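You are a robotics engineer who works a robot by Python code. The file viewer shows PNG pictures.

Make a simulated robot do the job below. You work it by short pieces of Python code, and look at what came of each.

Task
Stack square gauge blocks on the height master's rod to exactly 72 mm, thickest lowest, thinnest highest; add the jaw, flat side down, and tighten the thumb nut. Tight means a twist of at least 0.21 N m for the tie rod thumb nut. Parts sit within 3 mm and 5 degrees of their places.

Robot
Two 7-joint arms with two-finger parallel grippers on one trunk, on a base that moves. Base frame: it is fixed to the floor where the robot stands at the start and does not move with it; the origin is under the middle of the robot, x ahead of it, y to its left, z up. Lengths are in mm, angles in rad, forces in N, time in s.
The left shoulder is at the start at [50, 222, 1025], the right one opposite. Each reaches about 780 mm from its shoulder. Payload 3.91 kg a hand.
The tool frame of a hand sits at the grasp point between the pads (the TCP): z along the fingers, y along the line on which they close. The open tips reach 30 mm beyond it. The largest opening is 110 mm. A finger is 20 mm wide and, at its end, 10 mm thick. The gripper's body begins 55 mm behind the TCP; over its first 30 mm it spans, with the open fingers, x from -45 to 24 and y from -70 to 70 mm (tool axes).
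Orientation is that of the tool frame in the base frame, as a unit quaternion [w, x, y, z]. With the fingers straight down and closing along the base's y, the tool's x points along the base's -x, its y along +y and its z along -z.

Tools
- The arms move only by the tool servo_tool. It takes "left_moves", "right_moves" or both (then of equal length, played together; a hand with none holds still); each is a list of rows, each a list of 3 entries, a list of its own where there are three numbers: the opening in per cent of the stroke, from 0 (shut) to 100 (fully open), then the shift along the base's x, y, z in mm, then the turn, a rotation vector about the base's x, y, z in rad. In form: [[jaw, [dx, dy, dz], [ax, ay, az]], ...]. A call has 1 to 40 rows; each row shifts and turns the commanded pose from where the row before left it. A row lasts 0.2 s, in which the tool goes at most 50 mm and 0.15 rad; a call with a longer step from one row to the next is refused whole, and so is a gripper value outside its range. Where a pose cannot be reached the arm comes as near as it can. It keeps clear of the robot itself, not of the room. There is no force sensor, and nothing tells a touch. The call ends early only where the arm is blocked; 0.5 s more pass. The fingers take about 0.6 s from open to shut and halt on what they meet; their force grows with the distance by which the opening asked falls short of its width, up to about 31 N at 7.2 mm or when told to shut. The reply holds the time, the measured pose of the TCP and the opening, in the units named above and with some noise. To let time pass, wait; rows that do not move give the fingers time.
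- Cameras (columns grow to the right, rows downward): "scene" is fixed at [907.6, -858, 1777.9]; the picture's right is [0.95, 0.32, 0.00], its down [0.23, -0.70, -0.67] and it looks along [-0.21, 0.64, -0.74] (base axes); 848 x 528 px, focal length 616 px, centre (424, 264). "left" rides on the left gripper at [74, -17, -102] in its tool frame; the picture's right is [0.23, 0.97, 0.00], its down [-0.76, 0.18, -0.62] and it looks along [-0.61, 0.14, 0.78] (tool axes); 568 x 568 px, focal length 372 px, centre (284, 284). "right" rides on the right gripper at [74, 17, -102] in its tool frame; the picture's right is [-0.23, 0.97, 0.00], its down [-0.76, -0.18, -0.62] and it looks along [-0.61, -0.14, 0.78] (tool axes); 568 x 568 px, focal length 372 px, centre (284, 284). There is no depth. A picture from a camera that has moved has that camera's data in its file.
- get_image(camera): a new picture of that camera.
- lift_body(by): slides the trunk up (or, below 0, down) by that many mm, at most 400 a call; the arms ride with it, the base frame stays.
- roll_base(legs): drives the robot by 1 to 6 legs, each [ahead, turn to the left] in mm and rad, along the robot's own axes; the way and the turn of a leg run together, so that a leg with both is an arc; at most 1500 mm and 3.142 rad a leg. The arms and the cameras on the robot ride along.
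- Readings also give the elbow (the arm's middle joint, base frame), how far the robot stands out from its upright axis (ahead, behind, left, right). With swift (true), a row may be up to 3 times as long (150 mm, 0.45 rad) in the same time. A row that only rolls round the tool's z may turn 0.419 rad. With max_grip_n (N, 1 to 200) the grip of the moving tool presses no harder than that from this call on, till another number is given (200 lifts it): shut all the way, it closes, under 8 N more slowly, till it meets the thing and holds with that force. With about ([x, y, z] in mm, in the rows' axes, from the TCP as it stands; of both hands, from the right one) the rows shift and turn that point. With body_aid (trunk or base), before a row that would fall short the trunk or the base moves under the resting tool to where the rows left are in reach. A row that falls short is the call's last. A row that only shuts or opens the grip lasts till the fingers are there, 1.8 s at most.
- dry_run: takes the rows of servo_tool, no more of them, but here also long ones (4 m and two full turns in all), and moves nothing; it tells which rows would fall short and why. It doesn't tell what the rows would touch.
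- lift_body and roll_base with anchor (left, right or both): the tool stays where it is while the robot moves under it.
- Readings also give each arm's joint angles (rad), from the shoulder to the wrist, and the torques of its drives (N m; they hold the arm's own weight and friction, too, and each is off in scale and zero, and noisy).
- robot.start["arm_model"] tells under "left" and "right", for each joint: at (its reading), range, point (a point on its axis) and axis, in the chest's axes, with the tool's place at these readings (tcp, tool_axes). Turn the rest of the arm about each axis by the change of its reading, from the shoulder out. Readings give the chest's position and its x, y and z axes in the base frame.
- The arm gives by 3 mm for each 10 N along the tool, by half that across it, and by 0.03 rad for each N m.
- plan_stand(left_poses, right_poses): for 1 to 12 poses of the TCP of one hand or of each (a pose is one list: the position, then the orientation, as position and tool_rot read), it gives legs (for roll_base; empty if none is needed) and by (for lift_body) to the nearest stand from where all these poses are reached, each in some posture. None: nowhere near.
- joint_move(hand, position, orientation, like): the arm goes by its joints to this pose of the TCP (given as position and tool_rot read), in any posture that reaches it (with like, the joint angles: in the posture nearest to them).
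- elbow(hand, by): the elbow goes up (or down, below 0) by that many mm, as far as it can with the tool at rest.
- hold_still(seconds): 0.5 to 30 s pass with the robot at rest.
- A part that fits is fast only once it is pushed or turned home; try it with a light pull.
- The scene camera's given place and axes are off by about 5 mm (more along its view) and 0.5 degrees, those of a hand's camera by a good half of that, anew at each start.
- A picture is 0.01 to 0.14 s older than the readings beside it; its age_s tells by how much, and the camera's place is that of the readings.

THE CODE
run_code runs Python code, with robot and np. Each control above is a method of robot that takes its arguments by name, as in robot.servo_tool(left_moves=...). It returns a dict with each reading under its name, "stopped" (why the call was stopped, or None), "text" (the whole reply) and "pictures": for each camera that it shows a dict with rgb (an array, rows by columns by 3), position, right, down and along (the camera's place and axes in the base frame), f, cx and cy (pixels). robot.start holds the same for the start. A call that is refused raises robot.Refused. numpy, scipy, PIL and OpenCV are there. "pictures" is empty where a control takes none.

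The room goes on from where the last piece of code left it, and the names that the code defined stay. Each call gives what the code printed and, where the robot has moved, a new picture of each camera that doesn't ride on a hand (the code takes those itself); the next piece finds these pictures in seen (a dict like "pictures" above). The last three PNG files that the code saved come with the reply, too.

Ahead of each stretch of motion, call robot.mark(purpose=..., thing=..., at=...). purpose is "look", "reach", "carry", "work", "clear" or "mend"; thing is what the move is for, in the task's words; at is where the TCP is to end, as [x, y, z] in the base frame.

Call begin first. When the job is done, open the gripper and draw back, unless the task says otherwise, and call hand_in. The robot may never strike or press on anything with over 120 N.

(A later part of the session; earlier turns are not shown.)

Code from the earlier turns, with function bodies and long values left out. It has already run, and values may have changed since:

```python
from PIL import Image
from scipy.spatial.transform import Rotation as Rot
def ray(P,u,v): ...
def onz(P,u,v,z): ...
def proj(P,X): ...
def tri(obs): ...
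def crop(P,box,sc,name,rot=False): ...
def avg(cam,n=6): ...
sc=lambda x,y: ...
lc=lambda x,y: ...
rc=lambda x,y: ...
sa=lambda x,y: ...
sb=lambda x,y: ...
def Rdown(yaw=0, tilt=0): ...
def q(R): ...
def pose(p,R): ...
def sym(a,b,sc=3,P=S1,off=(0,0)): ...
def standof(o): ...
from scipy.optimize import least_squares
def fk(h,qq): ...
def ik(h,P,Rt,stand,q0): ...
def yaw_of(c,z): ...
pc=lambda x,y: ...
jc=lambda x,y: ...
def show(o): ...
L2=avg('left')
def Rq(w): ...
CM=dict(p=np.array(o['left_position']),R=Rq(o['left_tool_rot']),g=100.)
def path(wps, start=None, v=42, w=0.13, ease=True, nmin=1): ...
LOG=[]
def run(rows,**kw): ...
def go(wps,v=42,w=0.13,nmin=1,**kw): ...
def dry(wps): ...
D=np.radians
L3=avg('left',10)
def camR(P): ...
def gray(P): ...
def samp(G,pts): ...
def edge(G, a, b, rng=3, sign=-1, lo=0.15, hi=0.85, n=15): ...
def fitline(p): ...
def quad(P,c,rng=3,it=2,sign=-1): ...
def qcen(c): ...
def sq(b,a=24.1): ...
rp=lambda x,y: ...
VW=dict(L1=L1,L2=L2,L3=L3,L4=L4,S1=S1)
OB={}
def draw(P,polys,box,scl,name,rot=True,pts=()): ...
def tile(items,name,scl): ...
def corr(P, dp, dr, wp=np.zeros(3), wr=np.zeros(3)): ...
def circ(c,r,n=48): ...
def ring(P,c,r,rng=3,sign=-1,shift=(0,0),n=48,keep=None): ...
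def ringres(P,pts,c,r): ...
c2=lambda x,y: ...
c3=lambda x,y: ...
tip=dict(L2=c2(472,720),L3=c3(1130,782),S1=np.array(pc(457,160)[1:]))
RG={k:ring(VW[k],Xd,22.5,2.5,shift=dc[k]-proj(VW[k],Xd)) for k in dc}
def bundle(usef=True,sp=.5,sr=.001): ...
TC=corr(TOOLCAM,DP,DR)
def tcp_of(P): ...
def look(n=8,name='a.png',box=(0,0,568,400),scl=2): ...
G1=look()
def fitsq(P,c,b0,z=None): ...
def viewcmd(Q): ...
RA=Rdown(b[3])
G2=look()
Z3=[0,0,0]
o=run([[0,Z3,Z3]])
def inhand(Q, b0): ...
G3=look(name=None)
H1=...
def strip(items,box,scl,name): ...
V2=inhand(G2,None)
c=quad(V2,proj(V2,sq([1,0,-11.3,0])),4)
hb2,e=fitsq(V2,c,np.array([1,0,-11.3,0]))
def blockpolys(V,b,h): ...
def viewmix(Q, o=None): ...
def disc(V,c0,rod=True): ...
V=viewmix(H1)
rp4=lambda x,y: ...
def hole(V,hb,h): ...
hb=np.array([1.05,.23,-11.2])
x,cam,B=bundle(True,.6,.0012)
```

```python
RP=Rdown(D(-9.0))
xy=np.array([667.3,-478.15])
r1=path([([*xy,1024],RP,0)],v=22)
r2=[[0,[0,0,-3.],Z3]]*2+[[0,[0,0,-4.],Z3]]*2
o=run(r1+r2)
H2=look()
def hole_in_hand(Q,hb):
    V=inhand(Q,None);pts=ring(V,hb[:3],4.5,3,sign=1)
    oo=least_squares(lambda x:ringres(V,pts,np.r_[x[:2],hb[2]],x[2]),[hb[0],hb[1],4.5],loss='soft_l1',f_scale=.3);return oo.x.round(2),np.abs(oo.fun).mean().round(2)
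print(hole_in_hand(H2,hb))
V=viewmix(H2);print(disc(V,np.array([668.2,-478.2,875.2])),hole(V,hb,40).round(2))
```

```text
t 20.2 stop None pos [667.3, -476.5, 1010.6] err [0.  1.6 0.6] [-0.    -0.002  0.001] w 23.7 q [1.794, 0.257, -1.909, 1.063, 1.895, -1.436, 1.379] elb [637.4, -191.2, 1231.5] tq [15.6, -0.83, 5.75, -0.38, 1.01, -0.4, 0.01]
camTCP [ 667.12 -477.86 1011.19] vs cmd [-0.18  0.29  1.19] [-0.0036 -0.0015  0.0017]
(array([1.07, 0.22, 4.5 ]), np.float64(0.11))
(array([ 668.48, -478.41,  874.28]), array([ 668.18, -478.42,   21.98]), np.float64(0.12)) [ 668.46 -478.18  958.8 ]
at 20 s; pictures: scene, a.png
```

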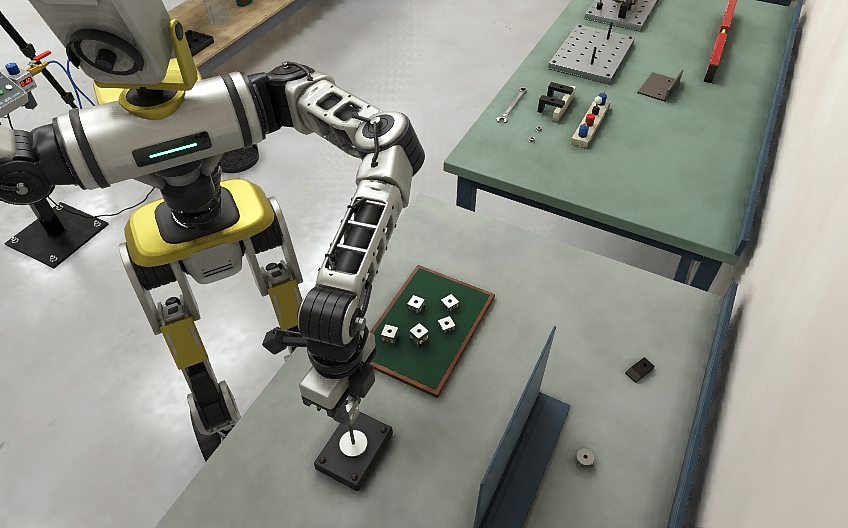

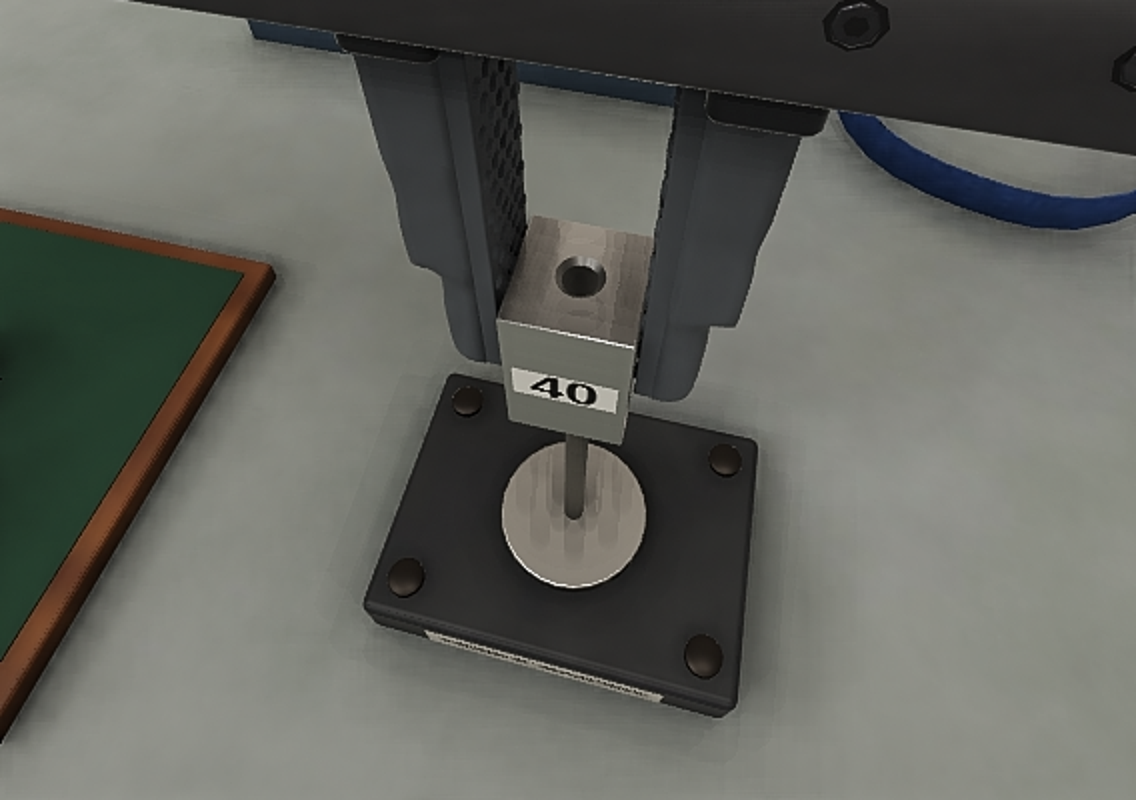

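```python
def jac(o,h='left'):
    qq=np.array(o[h+'_joint angles']);Rc=np.array(o['chest axes']).T;p0,R0_,_=fk(h,qq);J=np.zeros((6,7))
    for i in range(7):
        d=np.zeros(7);d[i]=1e-4;p,R,_=fk(h,qq+d);J[:3,i]=Rc@(p-p0)/1e-4/1000;J[3:,i]=Rc@Rot.from_matrix(R@R0_.T).as_rotvec()/1e-4
    return J
def side(o,dz=40,t0=(0.06,0.02)):
    J=jac(o);r=np.array([0,0,-dz/1000]);Jp=J[:3]+np.cross(J[3:].T,r).T
    tq=np.array(o['left_joint torques'])[4:6]-t0
    return np.linalg.solve(Jp[:2,4:6].T,-tq).round(1)
print(side(o,45),np.array(o['chest axes']),o['robot x, y, heading'])
```

```text
[ 4.1 -1.6] [[ 7.063e-01 -7.079e-01 -5.000e-04]
 [ 7.079e-01  7.063e-01 -1.000e-04]
 [ 4.000e-04 -2.000e-04  1.000e+00]] [204.9, -150.0, -0.787]
at 20 s; pictures: none, as the robot has not moved
```

```python
xy=np.array([668.0,-478.4])
r1=path([([*xy,998],RP,0),([*xy,930],RP,0)],v=16)
o=run(r1+[[0,[0,0,-2.5],Z3],[0,[0,0,-2.],Z3]]);print(side(o,30))
H3=look();print(hole_in_hand(H3,hb))
V=viewmix(H3);print(hole(V,hb,40).round(2))
pts=ring(V,np.array([668.2,-478.2,875]),22.07,4,keep=lambda p:p[1]<185,n=90)
a=least_squares(lambda x:ringres(V,pts,x,22.07),[668,-478,875],loss='soft_l1',f_scale=.3);print(a.x,np.abs(a.fun).mean())
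```

```text
t 22.2 stop None pos [668.0, -477.3, 926.1] err [0.  1.1 0.6] [ 0.002  0.002 -0.001] w 23.7 q [1.649, 0.234, -1.962, 1.03, 1.838, -1.295, 1.374] elb [636.6, -199.5, 1191.1] tq [15.16, -1.07, 5.3, -0.54, 0.53, 0.16, 0.01]
[2.2 0.7]
camTCP [ 667.63 -477.4   926.68] vs cmd [-0.37  1.    1.18] [-0.001   0.0015  0.0003]
(array([1.05, 0.21, 4.53]), np.float64(0.11))
[ 668.99 -478.31  874.3 ]
[ 669.5846253  -478.24917625  873.66315315] 0.10790664635021745
at 22 s; pictures: scene, a.png
```

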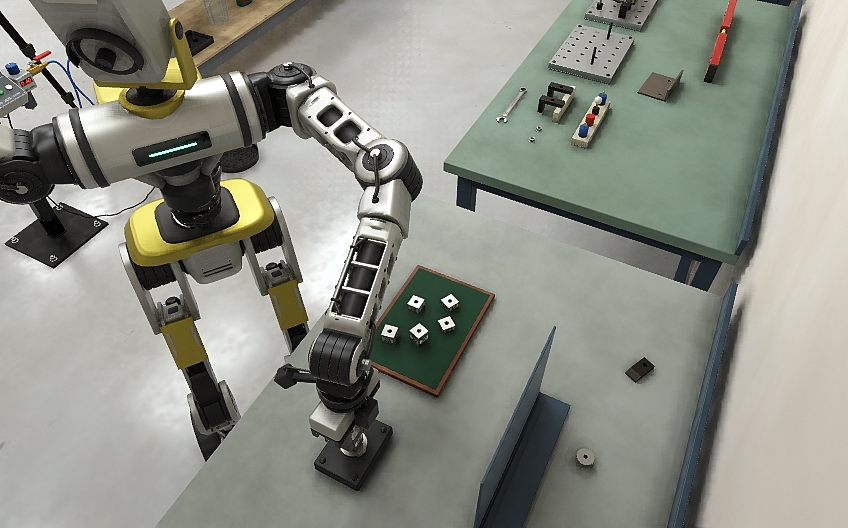

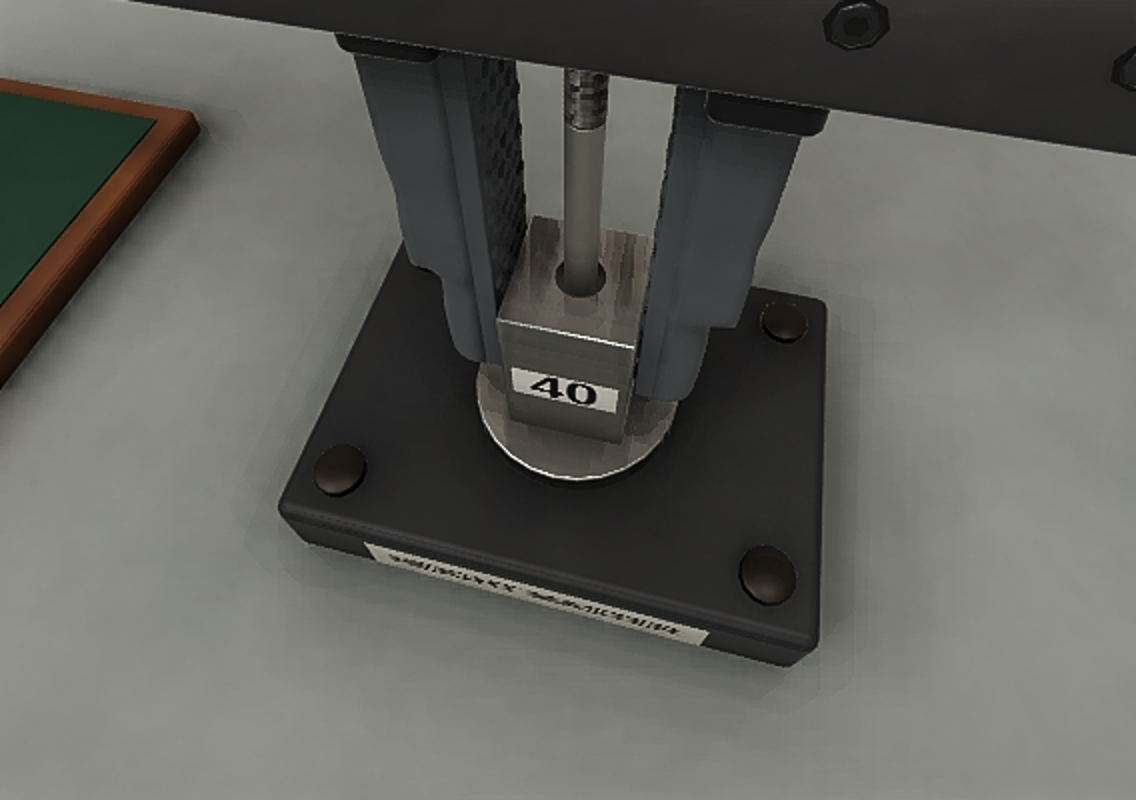

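```python
robot.mark(purpose='clear',thing='40 mm gauge block',at=[668,-478,1020])
run([[38,Z3,Z3]])
RB=Rdown(D(-8.5))
robot.mark(purpose='reach',thing='18 mm gauge block',at=[671,-180,891])
go([([668,-478.4,1005],RP,38),([668,-440,1030],RP,38),([668,-240,985],RB,38),([671.2,-180.8,930],RB,38)])
G4=look()
V=viewmix(G4);c=quad(V,proj(V,sq(B['B'])),5);b,e=fitsq(V,c,np.array(B['B']));print(b[:3].round(2),np.degrees(b[3]),e)
print(fitsq(V,c,np.array(B['B']),875.5))
```

```text
t 23.0 stop None pos [666.3, -478.4, 924.6] err [-1.7  0.  -0.9] [ 0.002  0.002 -0.001] w 41.8 q [1.648, 0.232, -1.962, 1.031, 1.838, -1.293, 1.375] elb [635.6, -201.0, 1192.1] tq [16.68, 0.7, 4.84, -1.33, 0.1, 0.02, 0.04]
t 26.3 stop None pos [671.3, -180.6, 929.1] err [ 0.1  0.2 -0.9] [ 0.004  0.002 -0.002] w 41.8 q [1.916, 1.264, -2.169, 2.115, 1.52, -1.292, 1.466] elb [661.7, 95.9, 1201.9] tq [7.9, -1.82, 5.52, 0.65, 0.1, 0.0, 0.07]
camTCP [ 672.66 -181.89  930.26] vs cmd [ 1.46 -1.09  0.26] [ 0.0029  0.0007 -0.0002]
[ 671.27 -179.18  875.5 ] -8.678677063323436 0.14529815374993404
(array([ 6.71273151e+02, -1.79175673e+02,  8.75500000e+02, -1.51471300e-01]), np.float64(0.14587067292580969))
at 26 s; pictures: scene, a.png
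```

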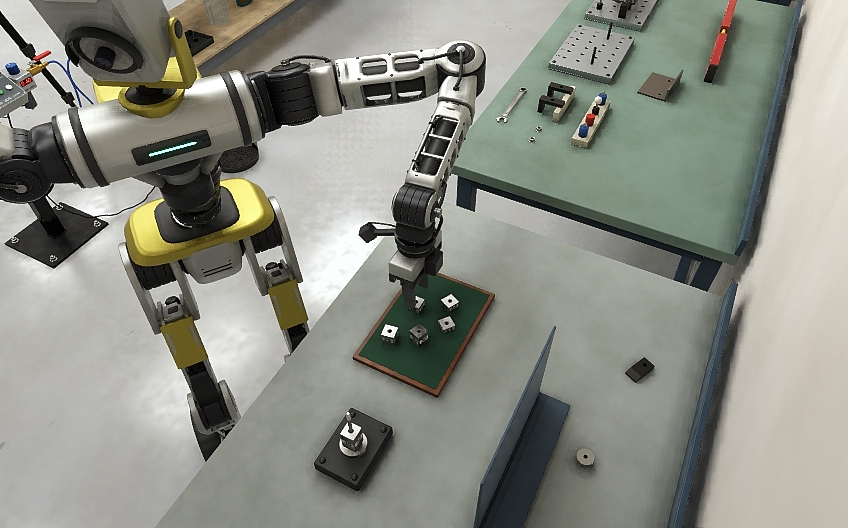

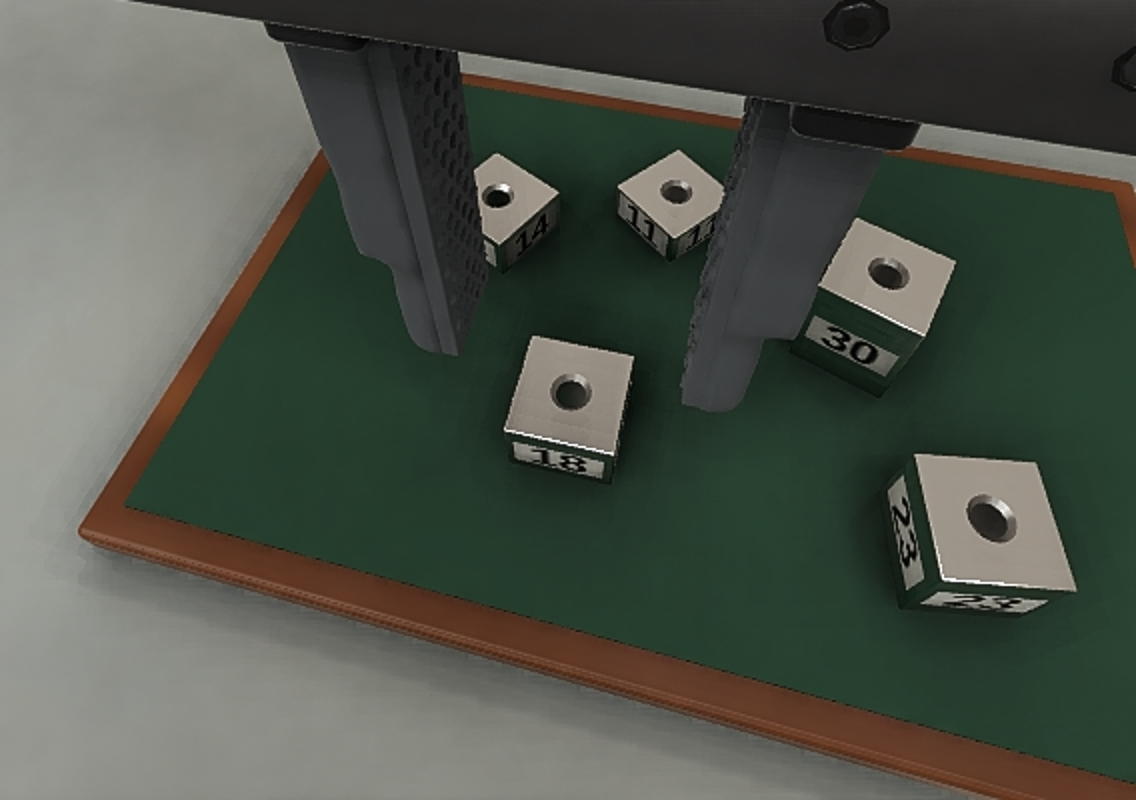

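```python
RB=Rdown(b[3])
go([([671.3,-179.4,891.3],RB,38)],v=20)
G5=look(name=None);V=inhand(G5,None);h0=np.array([0,0,-15.8,0]);c=quad(V,proj(V,sq(h0)),5);hb,e=fitsq(V,c,h0);print('pre',hb.round(3),e)
if e<.6 and np.abs(hb[:2]).max()<2.5:
    o=run([[0,Z3,Z3]])
    G6=look(name=None);print(hole_in_hand(G5,hb),hole_in_hand(G6,hb))
    if 20<o['left_width']<25:
        robot.mark(purpose='carry',thing='18 mm gauge block',at=[668,-478,950])
        p0=CM['p'].copy()
        go([(p0+[0,-3,45],RB,0),([670,-280,1000],RB,0),([668.5,-430,1024],RP,0),([668.6,-478.3,1020],RP,0)])
        H4=look();print(hole_in_hand(H4,hb))
        V=viewmix(H4);print(hole(V,hb,18).round(2))
        bt=np.array([668.5,-478.3,915.3,D(-9)]);draw(V,[proj(V,sq(bt))],(220,80,340,300),6,'b.png',pts=[proj(V,[668.4,-478.2,968.4])])
```

```text
t 27.3 stop None pos [670.9, -178.2, 890.7] err [-0.4  1.2 -0.6] [0.004 0.002 0.001] w 41.8 q [1.782, 1.248, -2.157, 2.086, 1.436, -1.208, 1.482] elb [665.5, 87.1, 1187.4] tq [8.38, -1.0, 5.17, 0.89, 0.03, 0.07, 0.08]
camTCP [ 670.28 -178.64  891.59] vs cmd [-1.02  0.76  0.29] [0.0044 0.0005 0.0042]
pre [  0.716  -1.075 -15.437  -0.   ] 0.17463601635327564
t 27.9 stop None pos [670.8, -178.2, 890.9] err [-0.5  1.2 -0.4] [0.004 0.002 0.001] w 23.3 q [1.784, 1.248, -2.157, 2.087, 1.436, -1.208, 1.482] elb [665.5, 87.1, 1187.4] tq [8.36, -0.61, 5.12, 0.86, 0.12, 0.04, 0.04]
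camTCP [ 670.2  -178.61  891.81] vs cmd [-1.1   0.79  0.51] [0.0039 0.0002 0.0039]
(array([ 0.87, -1.09,  4.53]), np.float64(0.11)) (array([ 0.21, -0.52,  3.86]), np.float64(0.74))
t 30.4 stop None pos [667.0, -478.5, 1020.6] err [-1.6 -0.2  0.6] [-0.     0.     0.001] w 23.3 q [1.784, 0.26, -1.85, 1.049, 1.864, -1.482, 1.377] elb [636.5, -193.7, 1229.6] tq [17.02, 1.06, 5.12, -1.13, 0.01, 0.14, 0.09]
camTCP [ 666.44 -478.69 1021.41] vs cmd [-2.16 -0.39  1.41] [-0.0016  0.0024  0.0013]
(array([ 0.76, -0.  ,  4.41]), np.float64(0.71))
[ 669.1  -479.5   986.56]
at 30 s; pictures: scene, a.png, b.png
```

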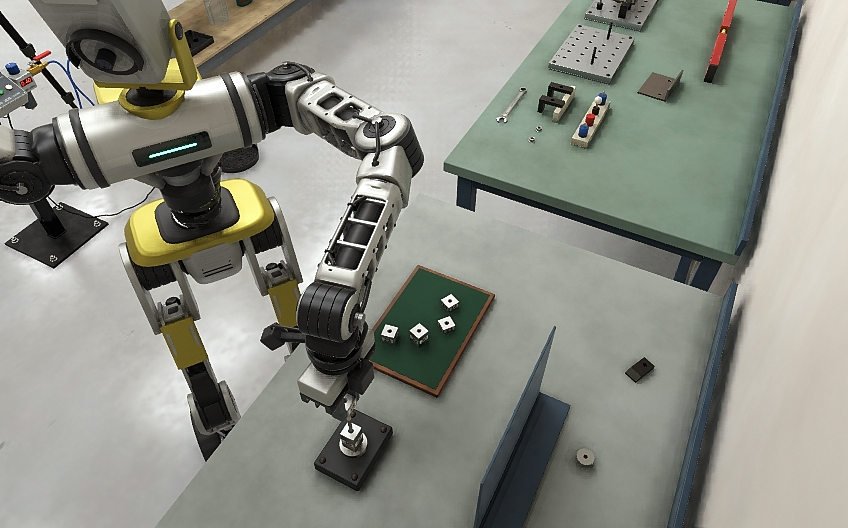

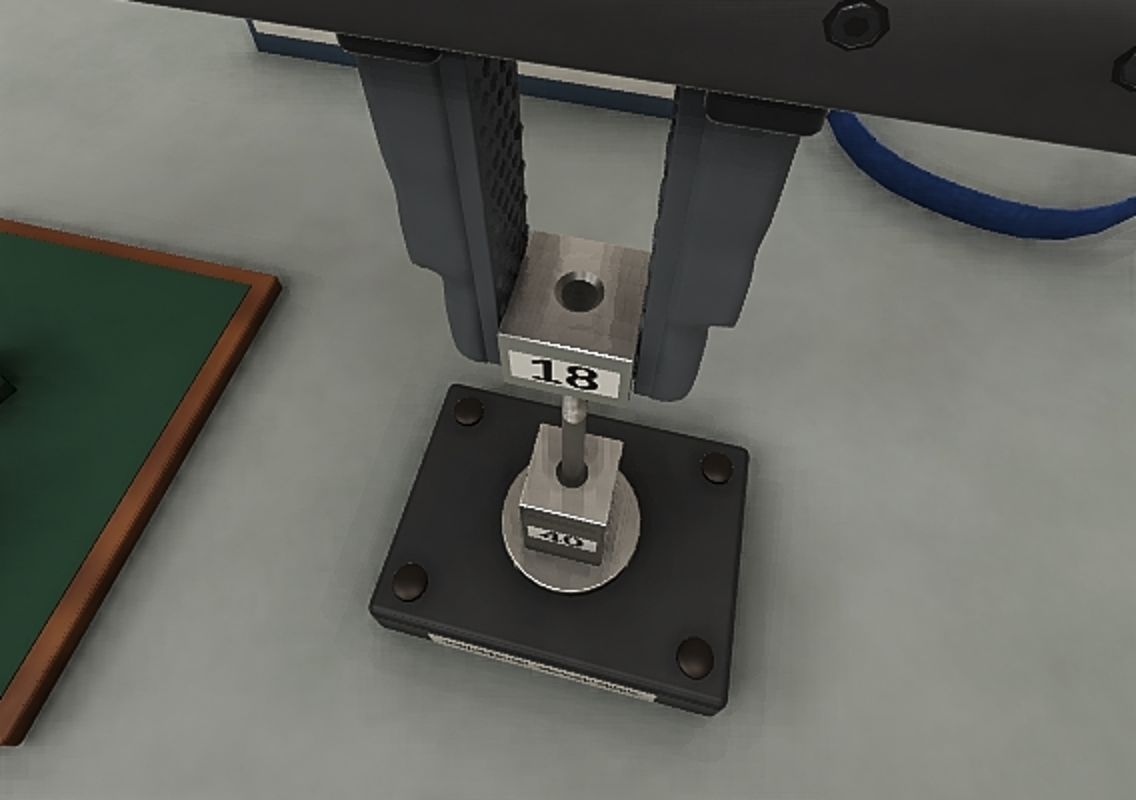

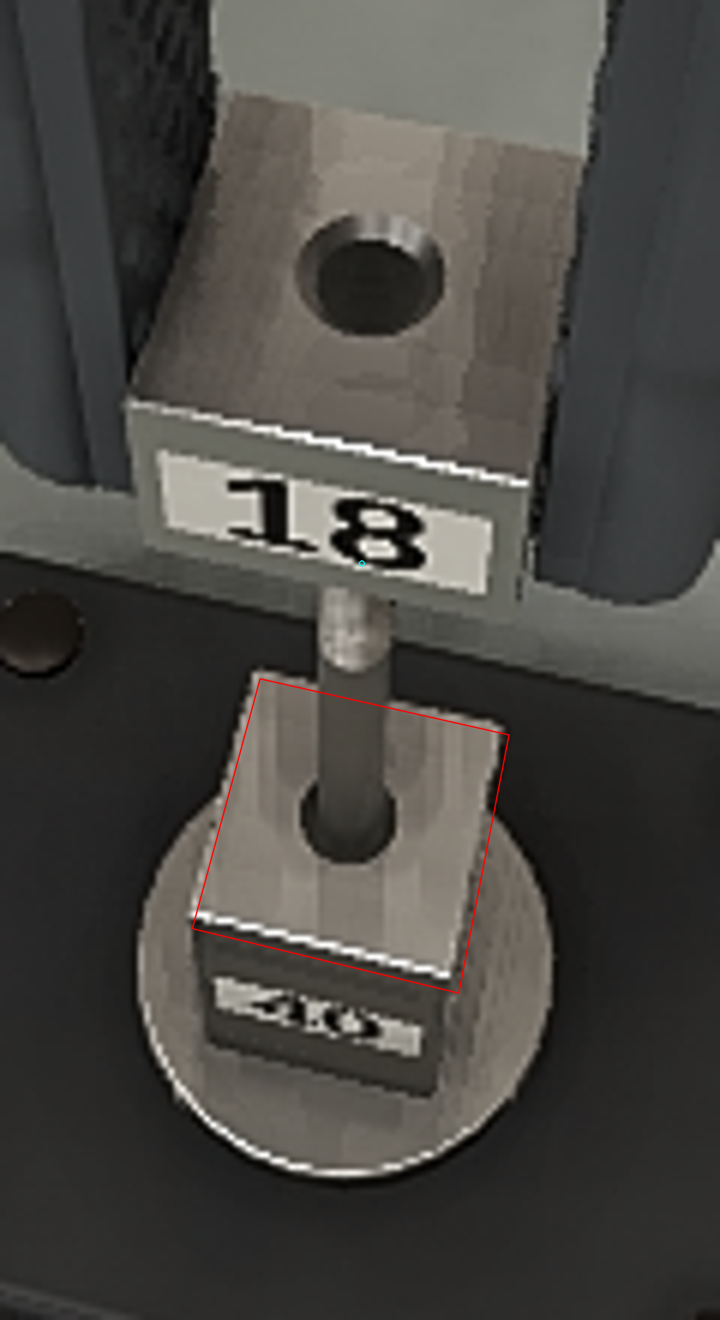

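```python
hb[1]=.2;print(hole_in_hand(G6,hb),hole_in_hand(H4,hb))
hb[:2]=hole_in_hand(H4,hb)[0][:2]-[.12,0];print('hole',hole(V,hb,18).round(2))
c=quad(V,proj(V,sq(bt))+[0.5,1.5],2.5)
for z in(None,914.3,915): print(fitsq(V,c,bt,z))
pts=ring(V,np.array([669,-478.2,875]),22.07,4,keep=lambda p:p[1]<150,n=90)
a=least_squares(lambda x:ringres(V,pts,x,22.07),[668,-478,875],loss='soft_l1',f_scale=.3);print(a.x,np.abs(a.fun).mean())
```

```text
(array([0.76, 0.28, 4.5 ]), np.float64(0.18)) (array([0.76, 0.26, 4.5 ]), np.float64(0.15))
hole [ 669.23 -478.17  986.56]
(array([ 6.69895250e+02, -4.77602906e+02,  9.14349253e+02, -1.64193131e-01]), np.float64(0.31083935332742385))
(array([ 6.69913197e+02, -4.77602086e+02,  9.14300000e+02, -1.64193150e-01]), np.float64(0.3175060259061979))
(array([ 6.69658203e+02, -4.77613714e+02,  9.15000000e+02, -1.64192872e-01]), np.float64(0.3206901926205319))
[ 670.47881724 -477.54602331  873.78012437] 0.11311922420838956
at 30 s; pictures: none, as the robot has not moved
```

```python
xy=CM['p'][:2]+[.7,.5]
r1=path([([*xy,1005],RP,0)],v=10)
o=run(r1+[[0,[0,0,-3.],Z3]]*2+[[0,[0,0,-4.],Z3]]*2);F=side(o,33);print(F)
H5=look(name=None);hh=hole_in_hand(H5,hb);print(hh)
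if np.abs(hh[0][:2]-[.76,.26]).max()<.5 and np.abs(F).max()<8 and o['left_position'][2]<993.5:
    xy=xy+0.15*F
    o=run(path([([*xy,980],RP,0),([*xy,952.5],RP,0)],v=16)+[[0,[0,0,-2.],Z3],[0,[0,0,-1.8],Z3]]);print(side(o,25))
H6=look();print(hole_in_hand(H6,hb))
```

```text
t 32.1 stop None pos [668.5, -477.7, 991.5] err [-0.8  0.1  0.5] [-0.     0.     0.001] w 23.3 q [1.731, 0.264, -1.859, 1.052, 1.829, -1.435, 1.381] elb [639.1, -191.5, 1215.6] tq [16.81, 0.51, 5.24, -1.56, 0.06, 0.02, 0.01]
[-0.  0.]
camTCP [ 669.34 -478.58  991.95] vs cmd [ 0.04 -0.78  0.95] [-0.0025  0.0005 -0.0001]
(array([0.76, 0.26, 4.5 ]), np.float64(0.13))
t 33.7 stop None pos [668.8, -477.4, 948.5] err [-0.5  0.4 -0.2] [-0.    -0.     0.001] w 23.3 q [1.653, 0.258, -1.871, 1.047, 1.784, -1.368, 1.384] elb [642.0, -196.6, 1195.0] tq [16.89, 0.35, 5.15, -1.16, 0.03, 0.06, 0.03]
[-0.1  0.2]
camTCP [ 669.85 -478.82  948.71] vs cmd [ 0.55 -1.02  0.01] [-0.004   0.0023  0.0001]
(array([0.81, 0.28, 4.51]), np.float64(0.26))
at 34 s; pictures: scene, a.png
```

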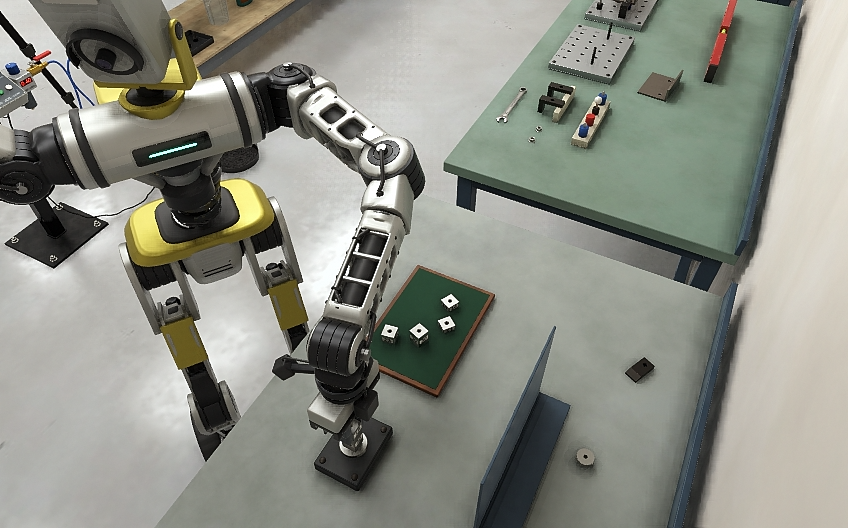

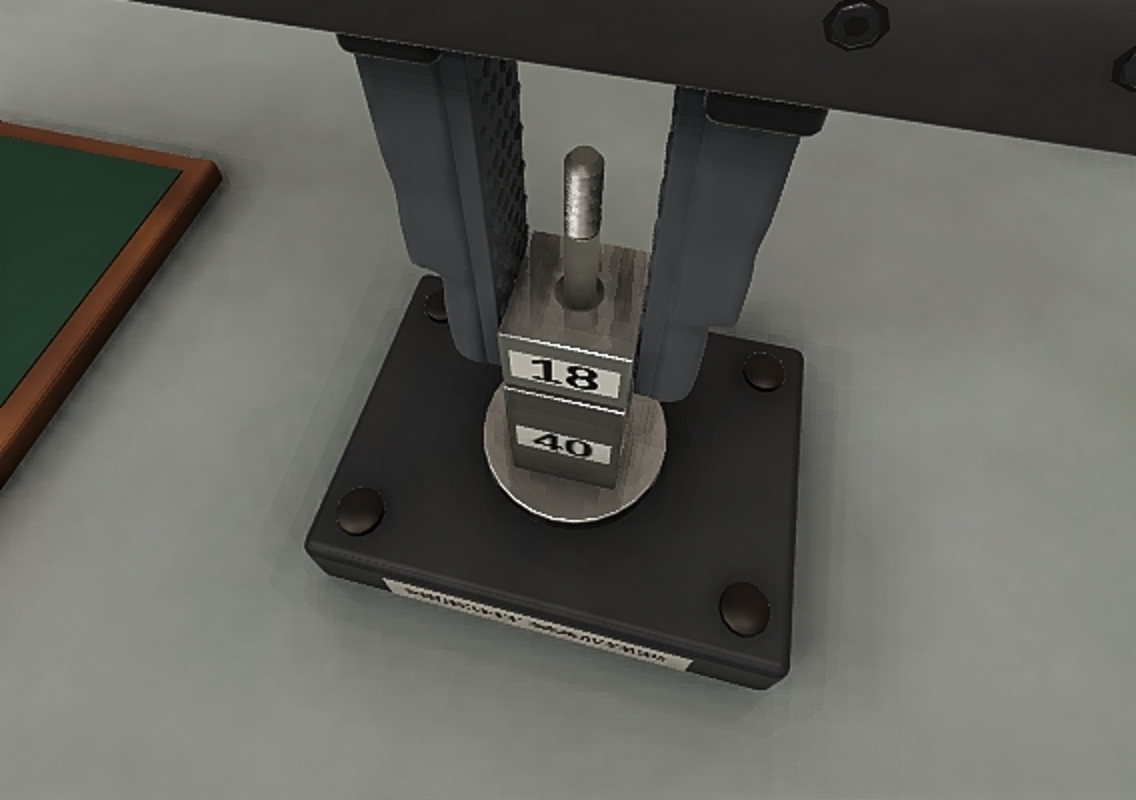

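```python
o=run([[0,[0,0,-.8],Z3]])
robot.mark(purpose='clear',thing='18 mm gauge block',at=[669,-478,1020])
run([[38,Z3,Z3]])
RC=Rdown(D(-35.8));p0=CM['p'].copy()
robot.mark(purpose='reach',thing='14 mm gauge block',at=[731,-155,890])
go([([p0[0],p0[1],1005],RP,38),([675,-440,1028],RP,38),([720,-220,980],Rdown(D(-32)),38),([730.5,-155.5,926],RC,38)])
G7=look()
V=viewmix(G7);c=quad(V,proj(V,sq(B['C'])),5);b,e=fitsq(V,c,np.array(B['C']));print(b[:3].round(2),np.degrees(b[3]),e)
```

```text
t 34.1 stop None pos [668.8, -477.4, 948.5] err [-0.5  0.4  0.6] [-0.    -0.     0.001] w 23.3 q [1.653, 0.258, -1.871, 1.045, 1.784, -1.368, 1.384] elb [642.0, -196.6, 1195.0] tq [16.57, 0.35, 5.12, -1.25, 0.0, 0.11, 0.02]
t 34.7 stop None pos [668.8, -477.4, 948.3] err [-0.5  0.4  0.4] [-0.002  0.     0.001] w 41.2 q [1.653, 0.258, -1.871, 1.045, 1.784, -1.368, 1.384] elb [639.7, -193.4, 1190.7] tq [16.77, 0.46, 5.02, -0.89, 0.1, 0.04, 0.06]
t 37.4 stop None pos [729.9, -154.7, 926.8] err [-0.6  0.8  0.8] [-0.002  0.001 -0.008] w 41.2 q [1.756, 1.356, -1.983, 1.944, 1.524, -1.34, 0.742] elb [656.5, 118.0, 1181.8] tq [8.73, -1.5, 5.95, 0.39, 0.09, -0.04, 0.08]
camTCP [ 729.39 -155.91  927.04] vs cmd [-1.11 -0.41  1.04] [-0.0014  0.0015 -0.0038]
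[ 731.47 -156.74  871.75] -35.506092669574606 0.23667248615060998
at 37 s; pictures: scene, a.png
```

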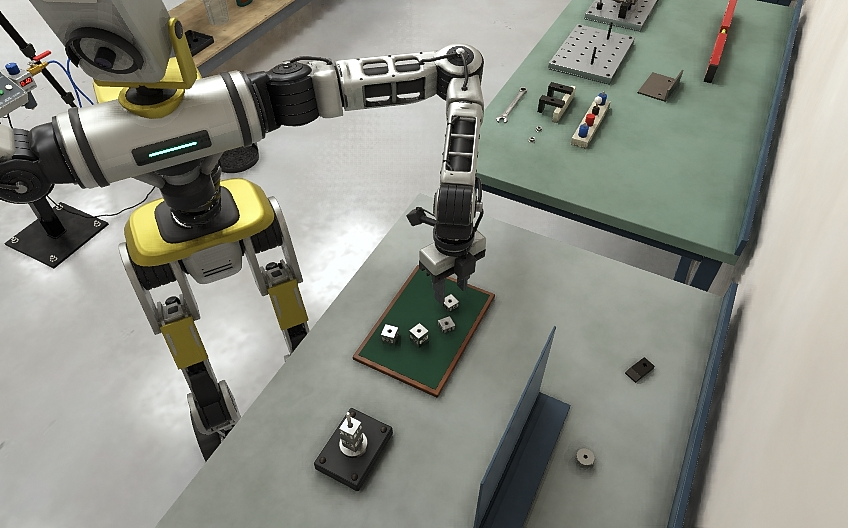

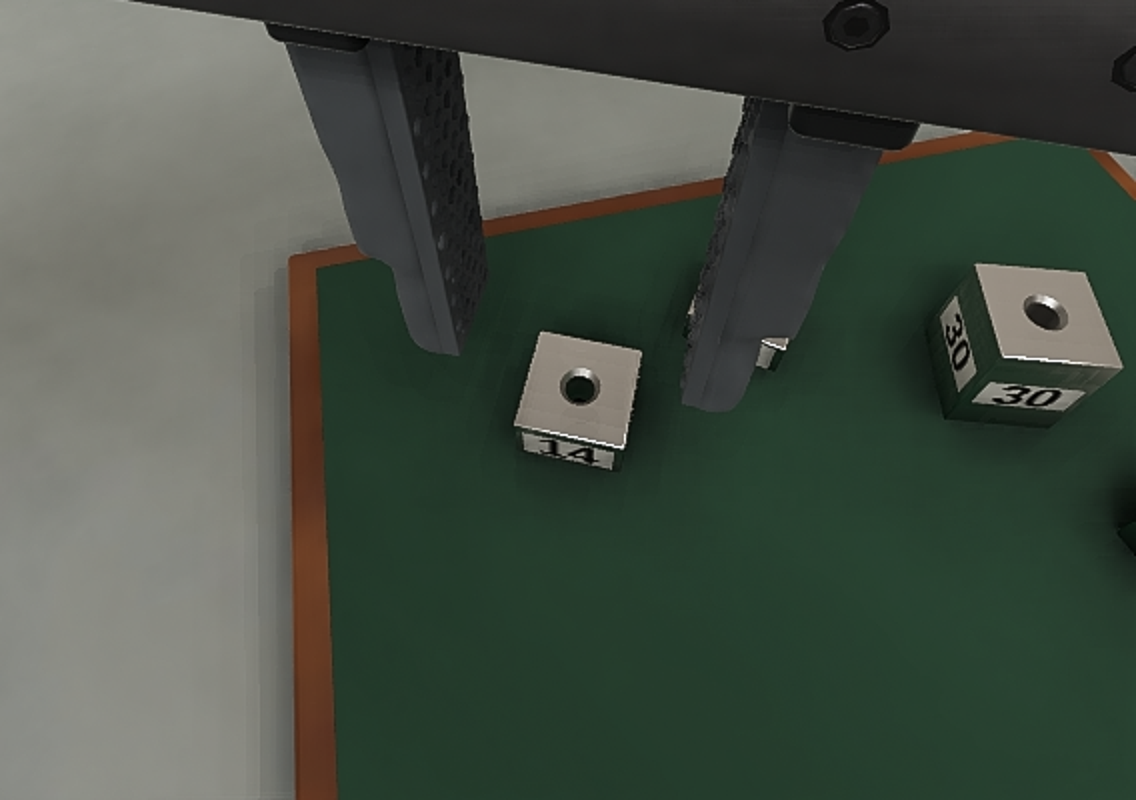

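```python
RC=Rdown(b[3]+.005)
go([([731.5,-156.8,890.3],RC,38)],v=20)
G8=look(name=None);V=inhand(G8,None);h0=np.array([0,0,-18.8,0]);c=quad(V,proj(V,sq(h0)),5);hb,e=fitsq(V,c,h0);print('pre',hb.round(3),e)
if e<.6 and np.abs(hb[:2]).max()<2.5:
    o=run([[0,Z3,Z3]]);hb[1]=.25
    G9=look(name=None);print(hole_in_hand(G9,hb))
    if 20<o['left_width']<25:
        robot.mark(purpose='carry',thing='14 mm gauge block',at=[669,-478,966])
        p0=CM['p'].copy()
        go([(p0+[0,-2,50],RC,0),([705,-280,1005],Rdown(D(-22)),0),([674,-430,1022],RP,0),([669.3,-477.8,1016],RP,0)])
        H7=look();hh=hole_in_hand(H7,hb);print(hh);hb[:2]=hh[0][:2]-[.12,0]
        V=viewmix(H7);print('hole',hole(V,hb,14).round(2))
        bt=np.array([670,-477.6,932.5,D(-9)]);c=quad(V,proj(V,sq(bt)),3);print(fitsq(V,c,bt),fitsq(V,c,bt,932.4))
        pts=ring(V,np.array([670,-477.6,874.3]),22.07,4,keep=lambda p:p[1]<145,n=90)
        a=least_squares(lambda x:ringres(V,pts,x,22.07),[668,-478,875],loss='soft_l1',f_scale=.3);print(a.x,np.abs(a.fun).mean())
        draw(V,[proj(V,sq(bt)),c],(220,80,340,300),6,'b.png')
```

```text
t 38.4 stop None pos [730.8, -154.4, 891.3] err [-0.7  2.4  1. ] [-0.003 -0.001 -0.005] w 41.2 q [1.676, 1.314, -2.028, 1.897, 1.478, -1.225, 0.759] elb [656.8, 105.0, 1179.6] tq [7.32, -0.14, 5.06, 0.77, 0.19, 0.17, 0.07]
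camTCP [ 731.12 -156.83  891.79] vs cmd [-0.38 -0.03  1.49] [-0.0012  0.0006 -0.0059]
pre [-5.8300e-01 -2.0800e-01 -1.9409e+01 -2.0000e-03] 0.18029827830054046
t 39.2 stop None pos [730.9, -154.6, 891.3] err [-0.6  2.2  1. ] [-0.001 -0.004 -0.005] w 23.3 q [1.676, 1.316, -2.026, 1.901, 1.475, -1.227, 0.763] elb [656.8, 105.0, 1179.6] tq [7.33, -0.26, 4.79, 1.12, 0.36, 0.13, 0.06]
camTCP [ 731.82 -157.6   891.23] vs cmd [ 0.32 -0.8   0.93] [-0.0005 -0.0031 -0.0051]
(array([-0.69,  0.32,  4.52]), np.float64(0.21))
t 42.0 stop None pos [667.7, -477.9, 1016.3] err [-1.6 -0.1  0.3] [0.002 0.002 0.001] w 23.3 q [1.759, 0.262, -1.827, 1.045, 1.833, -1.489, 1.379] elb [639.8, -193.8, 1224.7] tq [17.43, 1.1, 5.18, -0.85, 0.07, 0.11, 0.06]
camTCP [ 666.36 -476.5  1016.72] vs cmd [-2.94  1.3   0.72] [0.0023 0.0012 0.0013]
(array([-0.7 ,  0.31,  4.53]), np.float64(0.12))
hole [ 668.49 -477.29  982.59]
(array([ 6.70912403e+02, -4.77767023e+02,  9.31012668e+02, -1.83410793e-01]), np.float64(1.6509056584128814)) (array([ 6.70349155e+02, -4.77789688e+02,  9.32400000e+02, -1.83404089e-01]), np.float64(1.8018280500519097))
[ 670.17137433 -477.61764126  873.99572238] 0.10511193019851282
at 42 s; pictures: scene, a.png, b.png
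```

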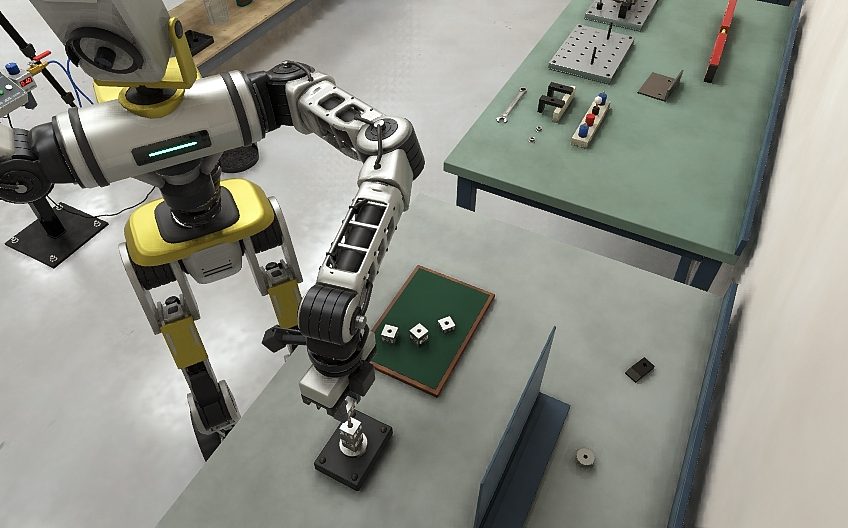

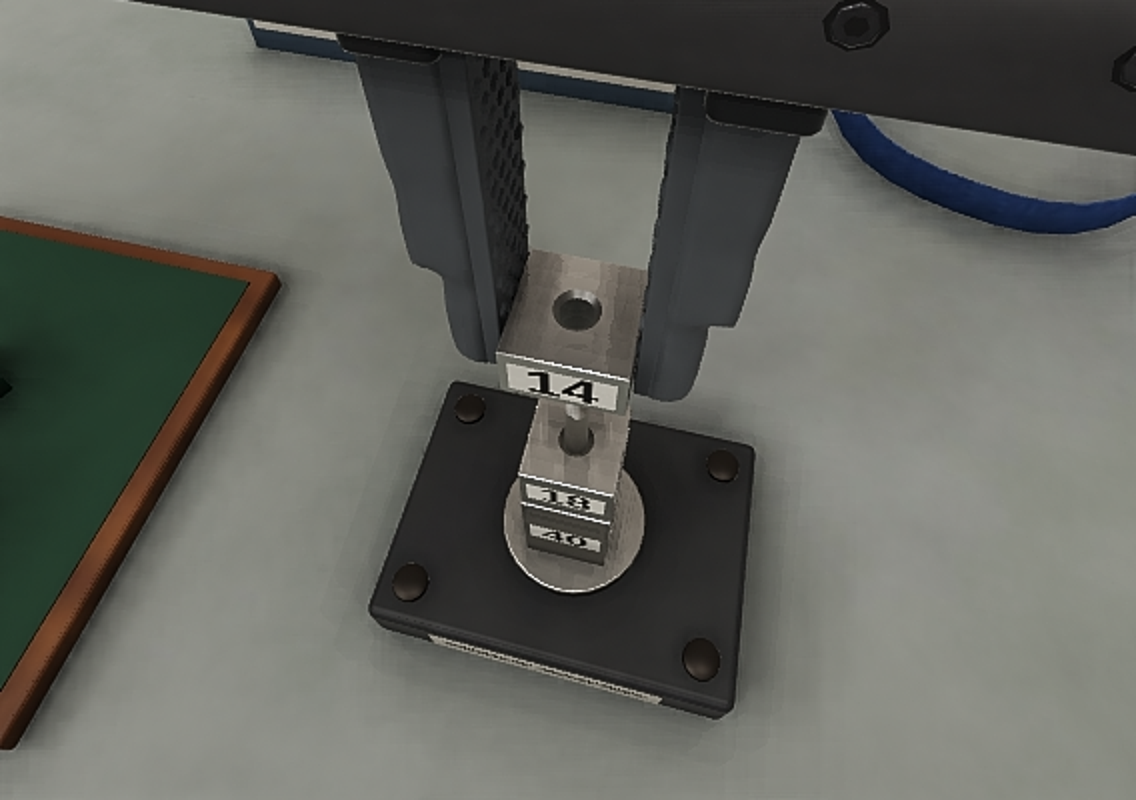

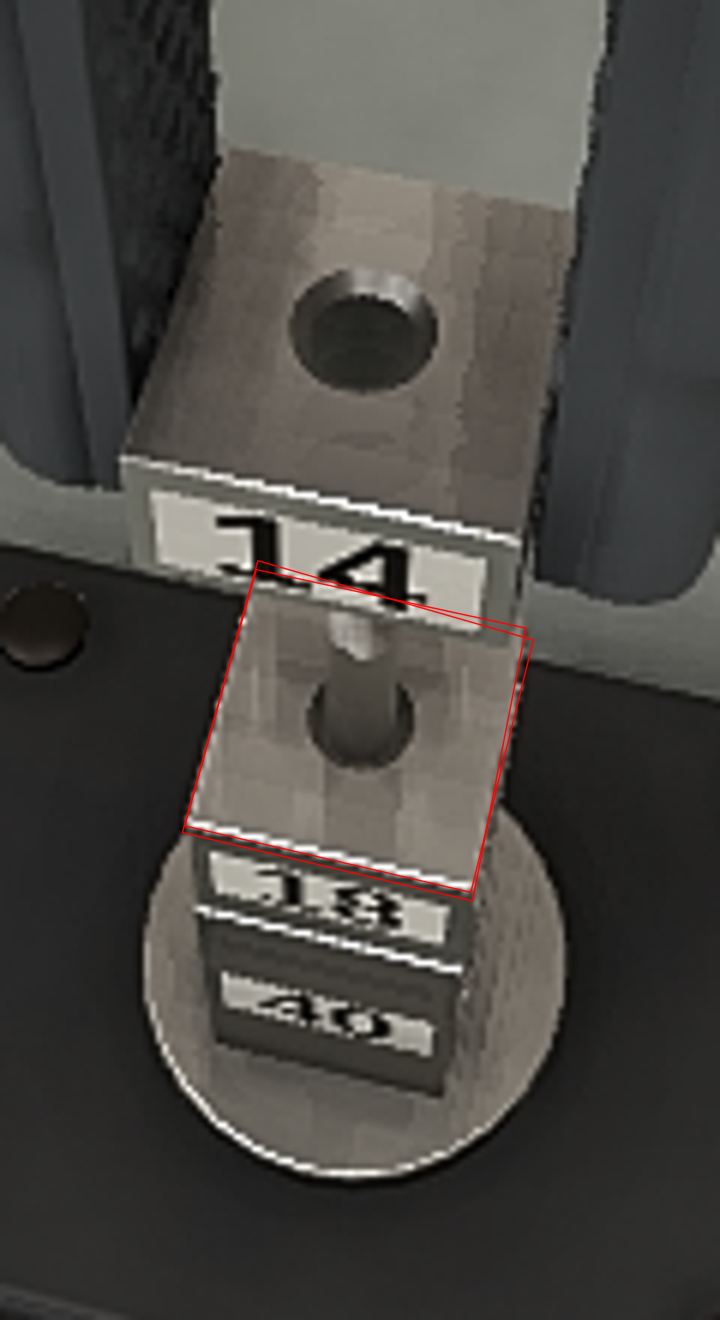

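```python
xy=CM['p'][:2]+[1.4,-.3];h_ref=hh[0][:2]
r1=path([([*xy,1005],RP,0)],v=8)
o=run(r1+[[0,[0,0,-3.],Z3]]*2+[[0,[0,0,-4.],Z3]]*2);F=side(o,33);print(F)
H8=look(name=None);hh=hole_in_hand(H8,hb);print(hh)
if np.abs(hh[0][:2]-h_ref).max()<.5 and np.abs(F).max()<8 and o['left_position'][2]<993.5:
    xy=xy+0.15*F
    o=run(path([([*xy,970],RP,0)],v=11)+[[0,[0,0,-2.2],Z3],[0,[0,0,-2.0],Z3]]);print(side(o,25))
H9=look();print(hole_in_hand(H9,hb))
crop(H9,(230,140,330,320),6,'b.png',True)
```

```text
t 43.4 stop None pos [670.4, -477.3, 991.4] err [-0.3  0.8  0.4] [0.002 0.002 0.001] w 23.3 q [1.714, 0.262, -1.834, 1.044, 1.806, -1.45, 1.375] elb [639.4, -190.6, 1213.5] tq [16.96, 1.03, 5.14, -0.87, 0.05, 0.12, 0.07]
[-0.1  0.4]
camTCP [ 669.23 -478.08  992.2 ] vs cmd [-1.47  0.02  1.2 ] [ 0.004   0.0016 -0.0009]
(array([-0.7 ,  0.3 ,  4.53]), np.float64(0.12))
t 44.7 stop None pos [669.7, -477.7, 966.2] err [-1.   0.3  0.4] [0.002 0.002 0.001] w 23.3 q [1.689, 0.255, -1.88, 1.038, 1.815, -1.395, 1.372] elb [637.4, -195.6, 1203.4] tq [16.96, 0.33, 5.08, -1.18, 0.04, 0.07, 0.06]
[-0.1  0.2]
camTCP [ 670.32 -477.76  966.75] vs cmd [-0.36  0.28  0.95] [0.0028 0.0035 0.0011]
(array([-0.83,  0.29,  4.47]), np.float64(0.5))
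at 45 s; pictures: scene, a.png, b.png
```

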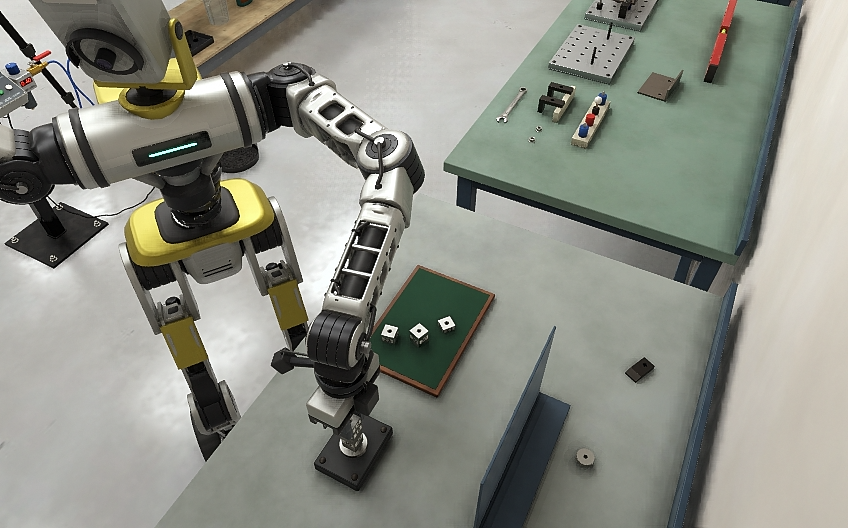

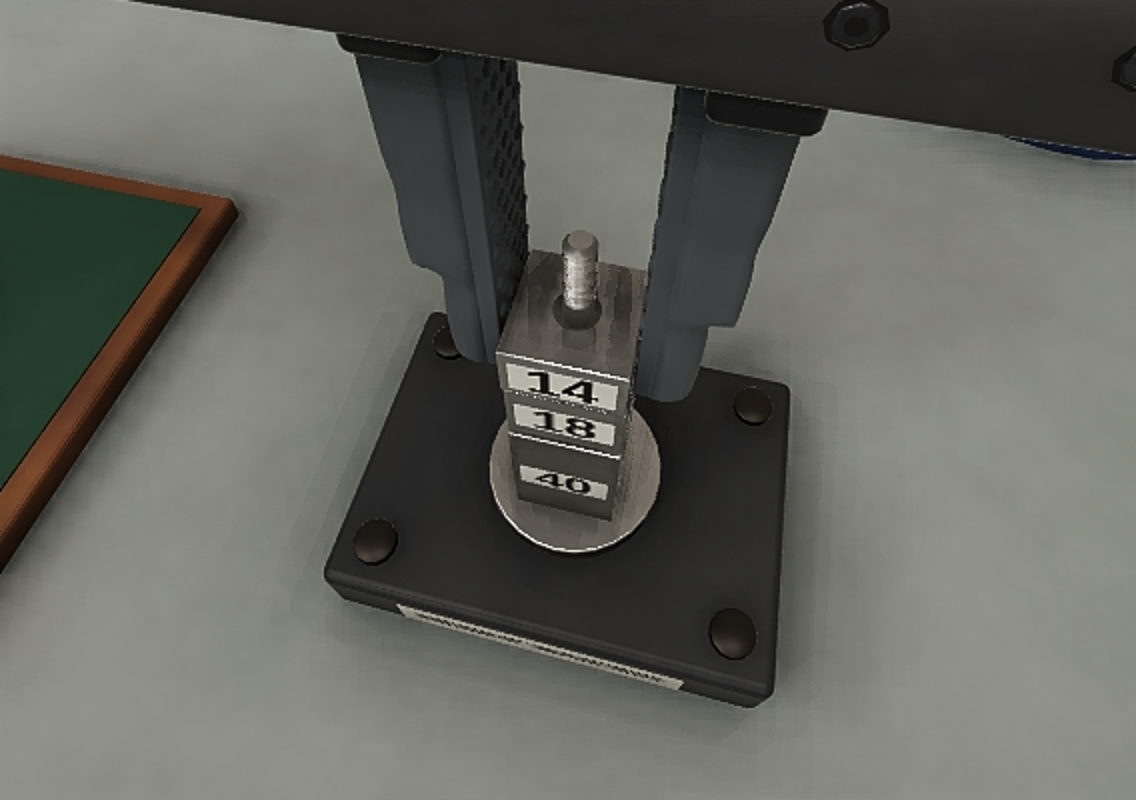

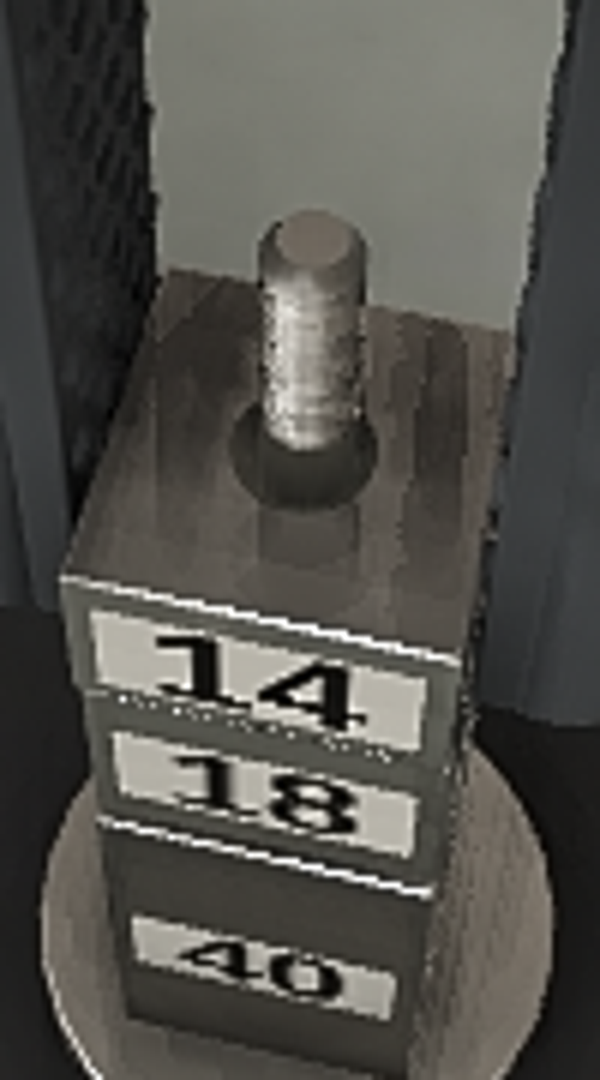

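```python
SC=cam['S1'];C2,C3,C1=cam['L2'],cam['L3'],cam['L1']
tile([(L3,rp(394,539),22)],'a.png',24)
print('table corner',tri([(SC,417,195),(C1,343,252)]))
print('card TL',tri([(SC,*sb(476,130)[1:]),(C3,*rp(538,423))]),'card BL',tri([(SC,*sb(400,462)[1:]),(C3,*rp(527,645))]))
print('card BR',tri([(C2,*rp(459,449)),(C3,*rp(853,651))]))
tile([(L2,(548,340),20)],'b.png',24)
crop(H3,(150,50,440,200),5,'c.png',True)
```

```text
(349, 276, 393, 320)
table corner (array([565.50553015, 143.0787285 , 841.88920519]), [array([ 0.3, -0.3]), array([-0.3, -0.5])])
card TL (array([ 925.47353525, -282.5662803 , 1037.13489109]), [array([-0.4,  0.5]), array([0.5, 0.5])]) card BL (array([ 928.46254754, -282.32106034,  846.0739204 ]), [array([-0.8,  0.8]), array([0.9, 0.8])])
card BR (array([ 880.44614561, -547.10982273,  848.05888768]), [array([-0. , -0.1]), array([0. , 0.1])])
(528, 320, 568, 360)
at 45 s; pictures: a.png, b.png, c.png
```

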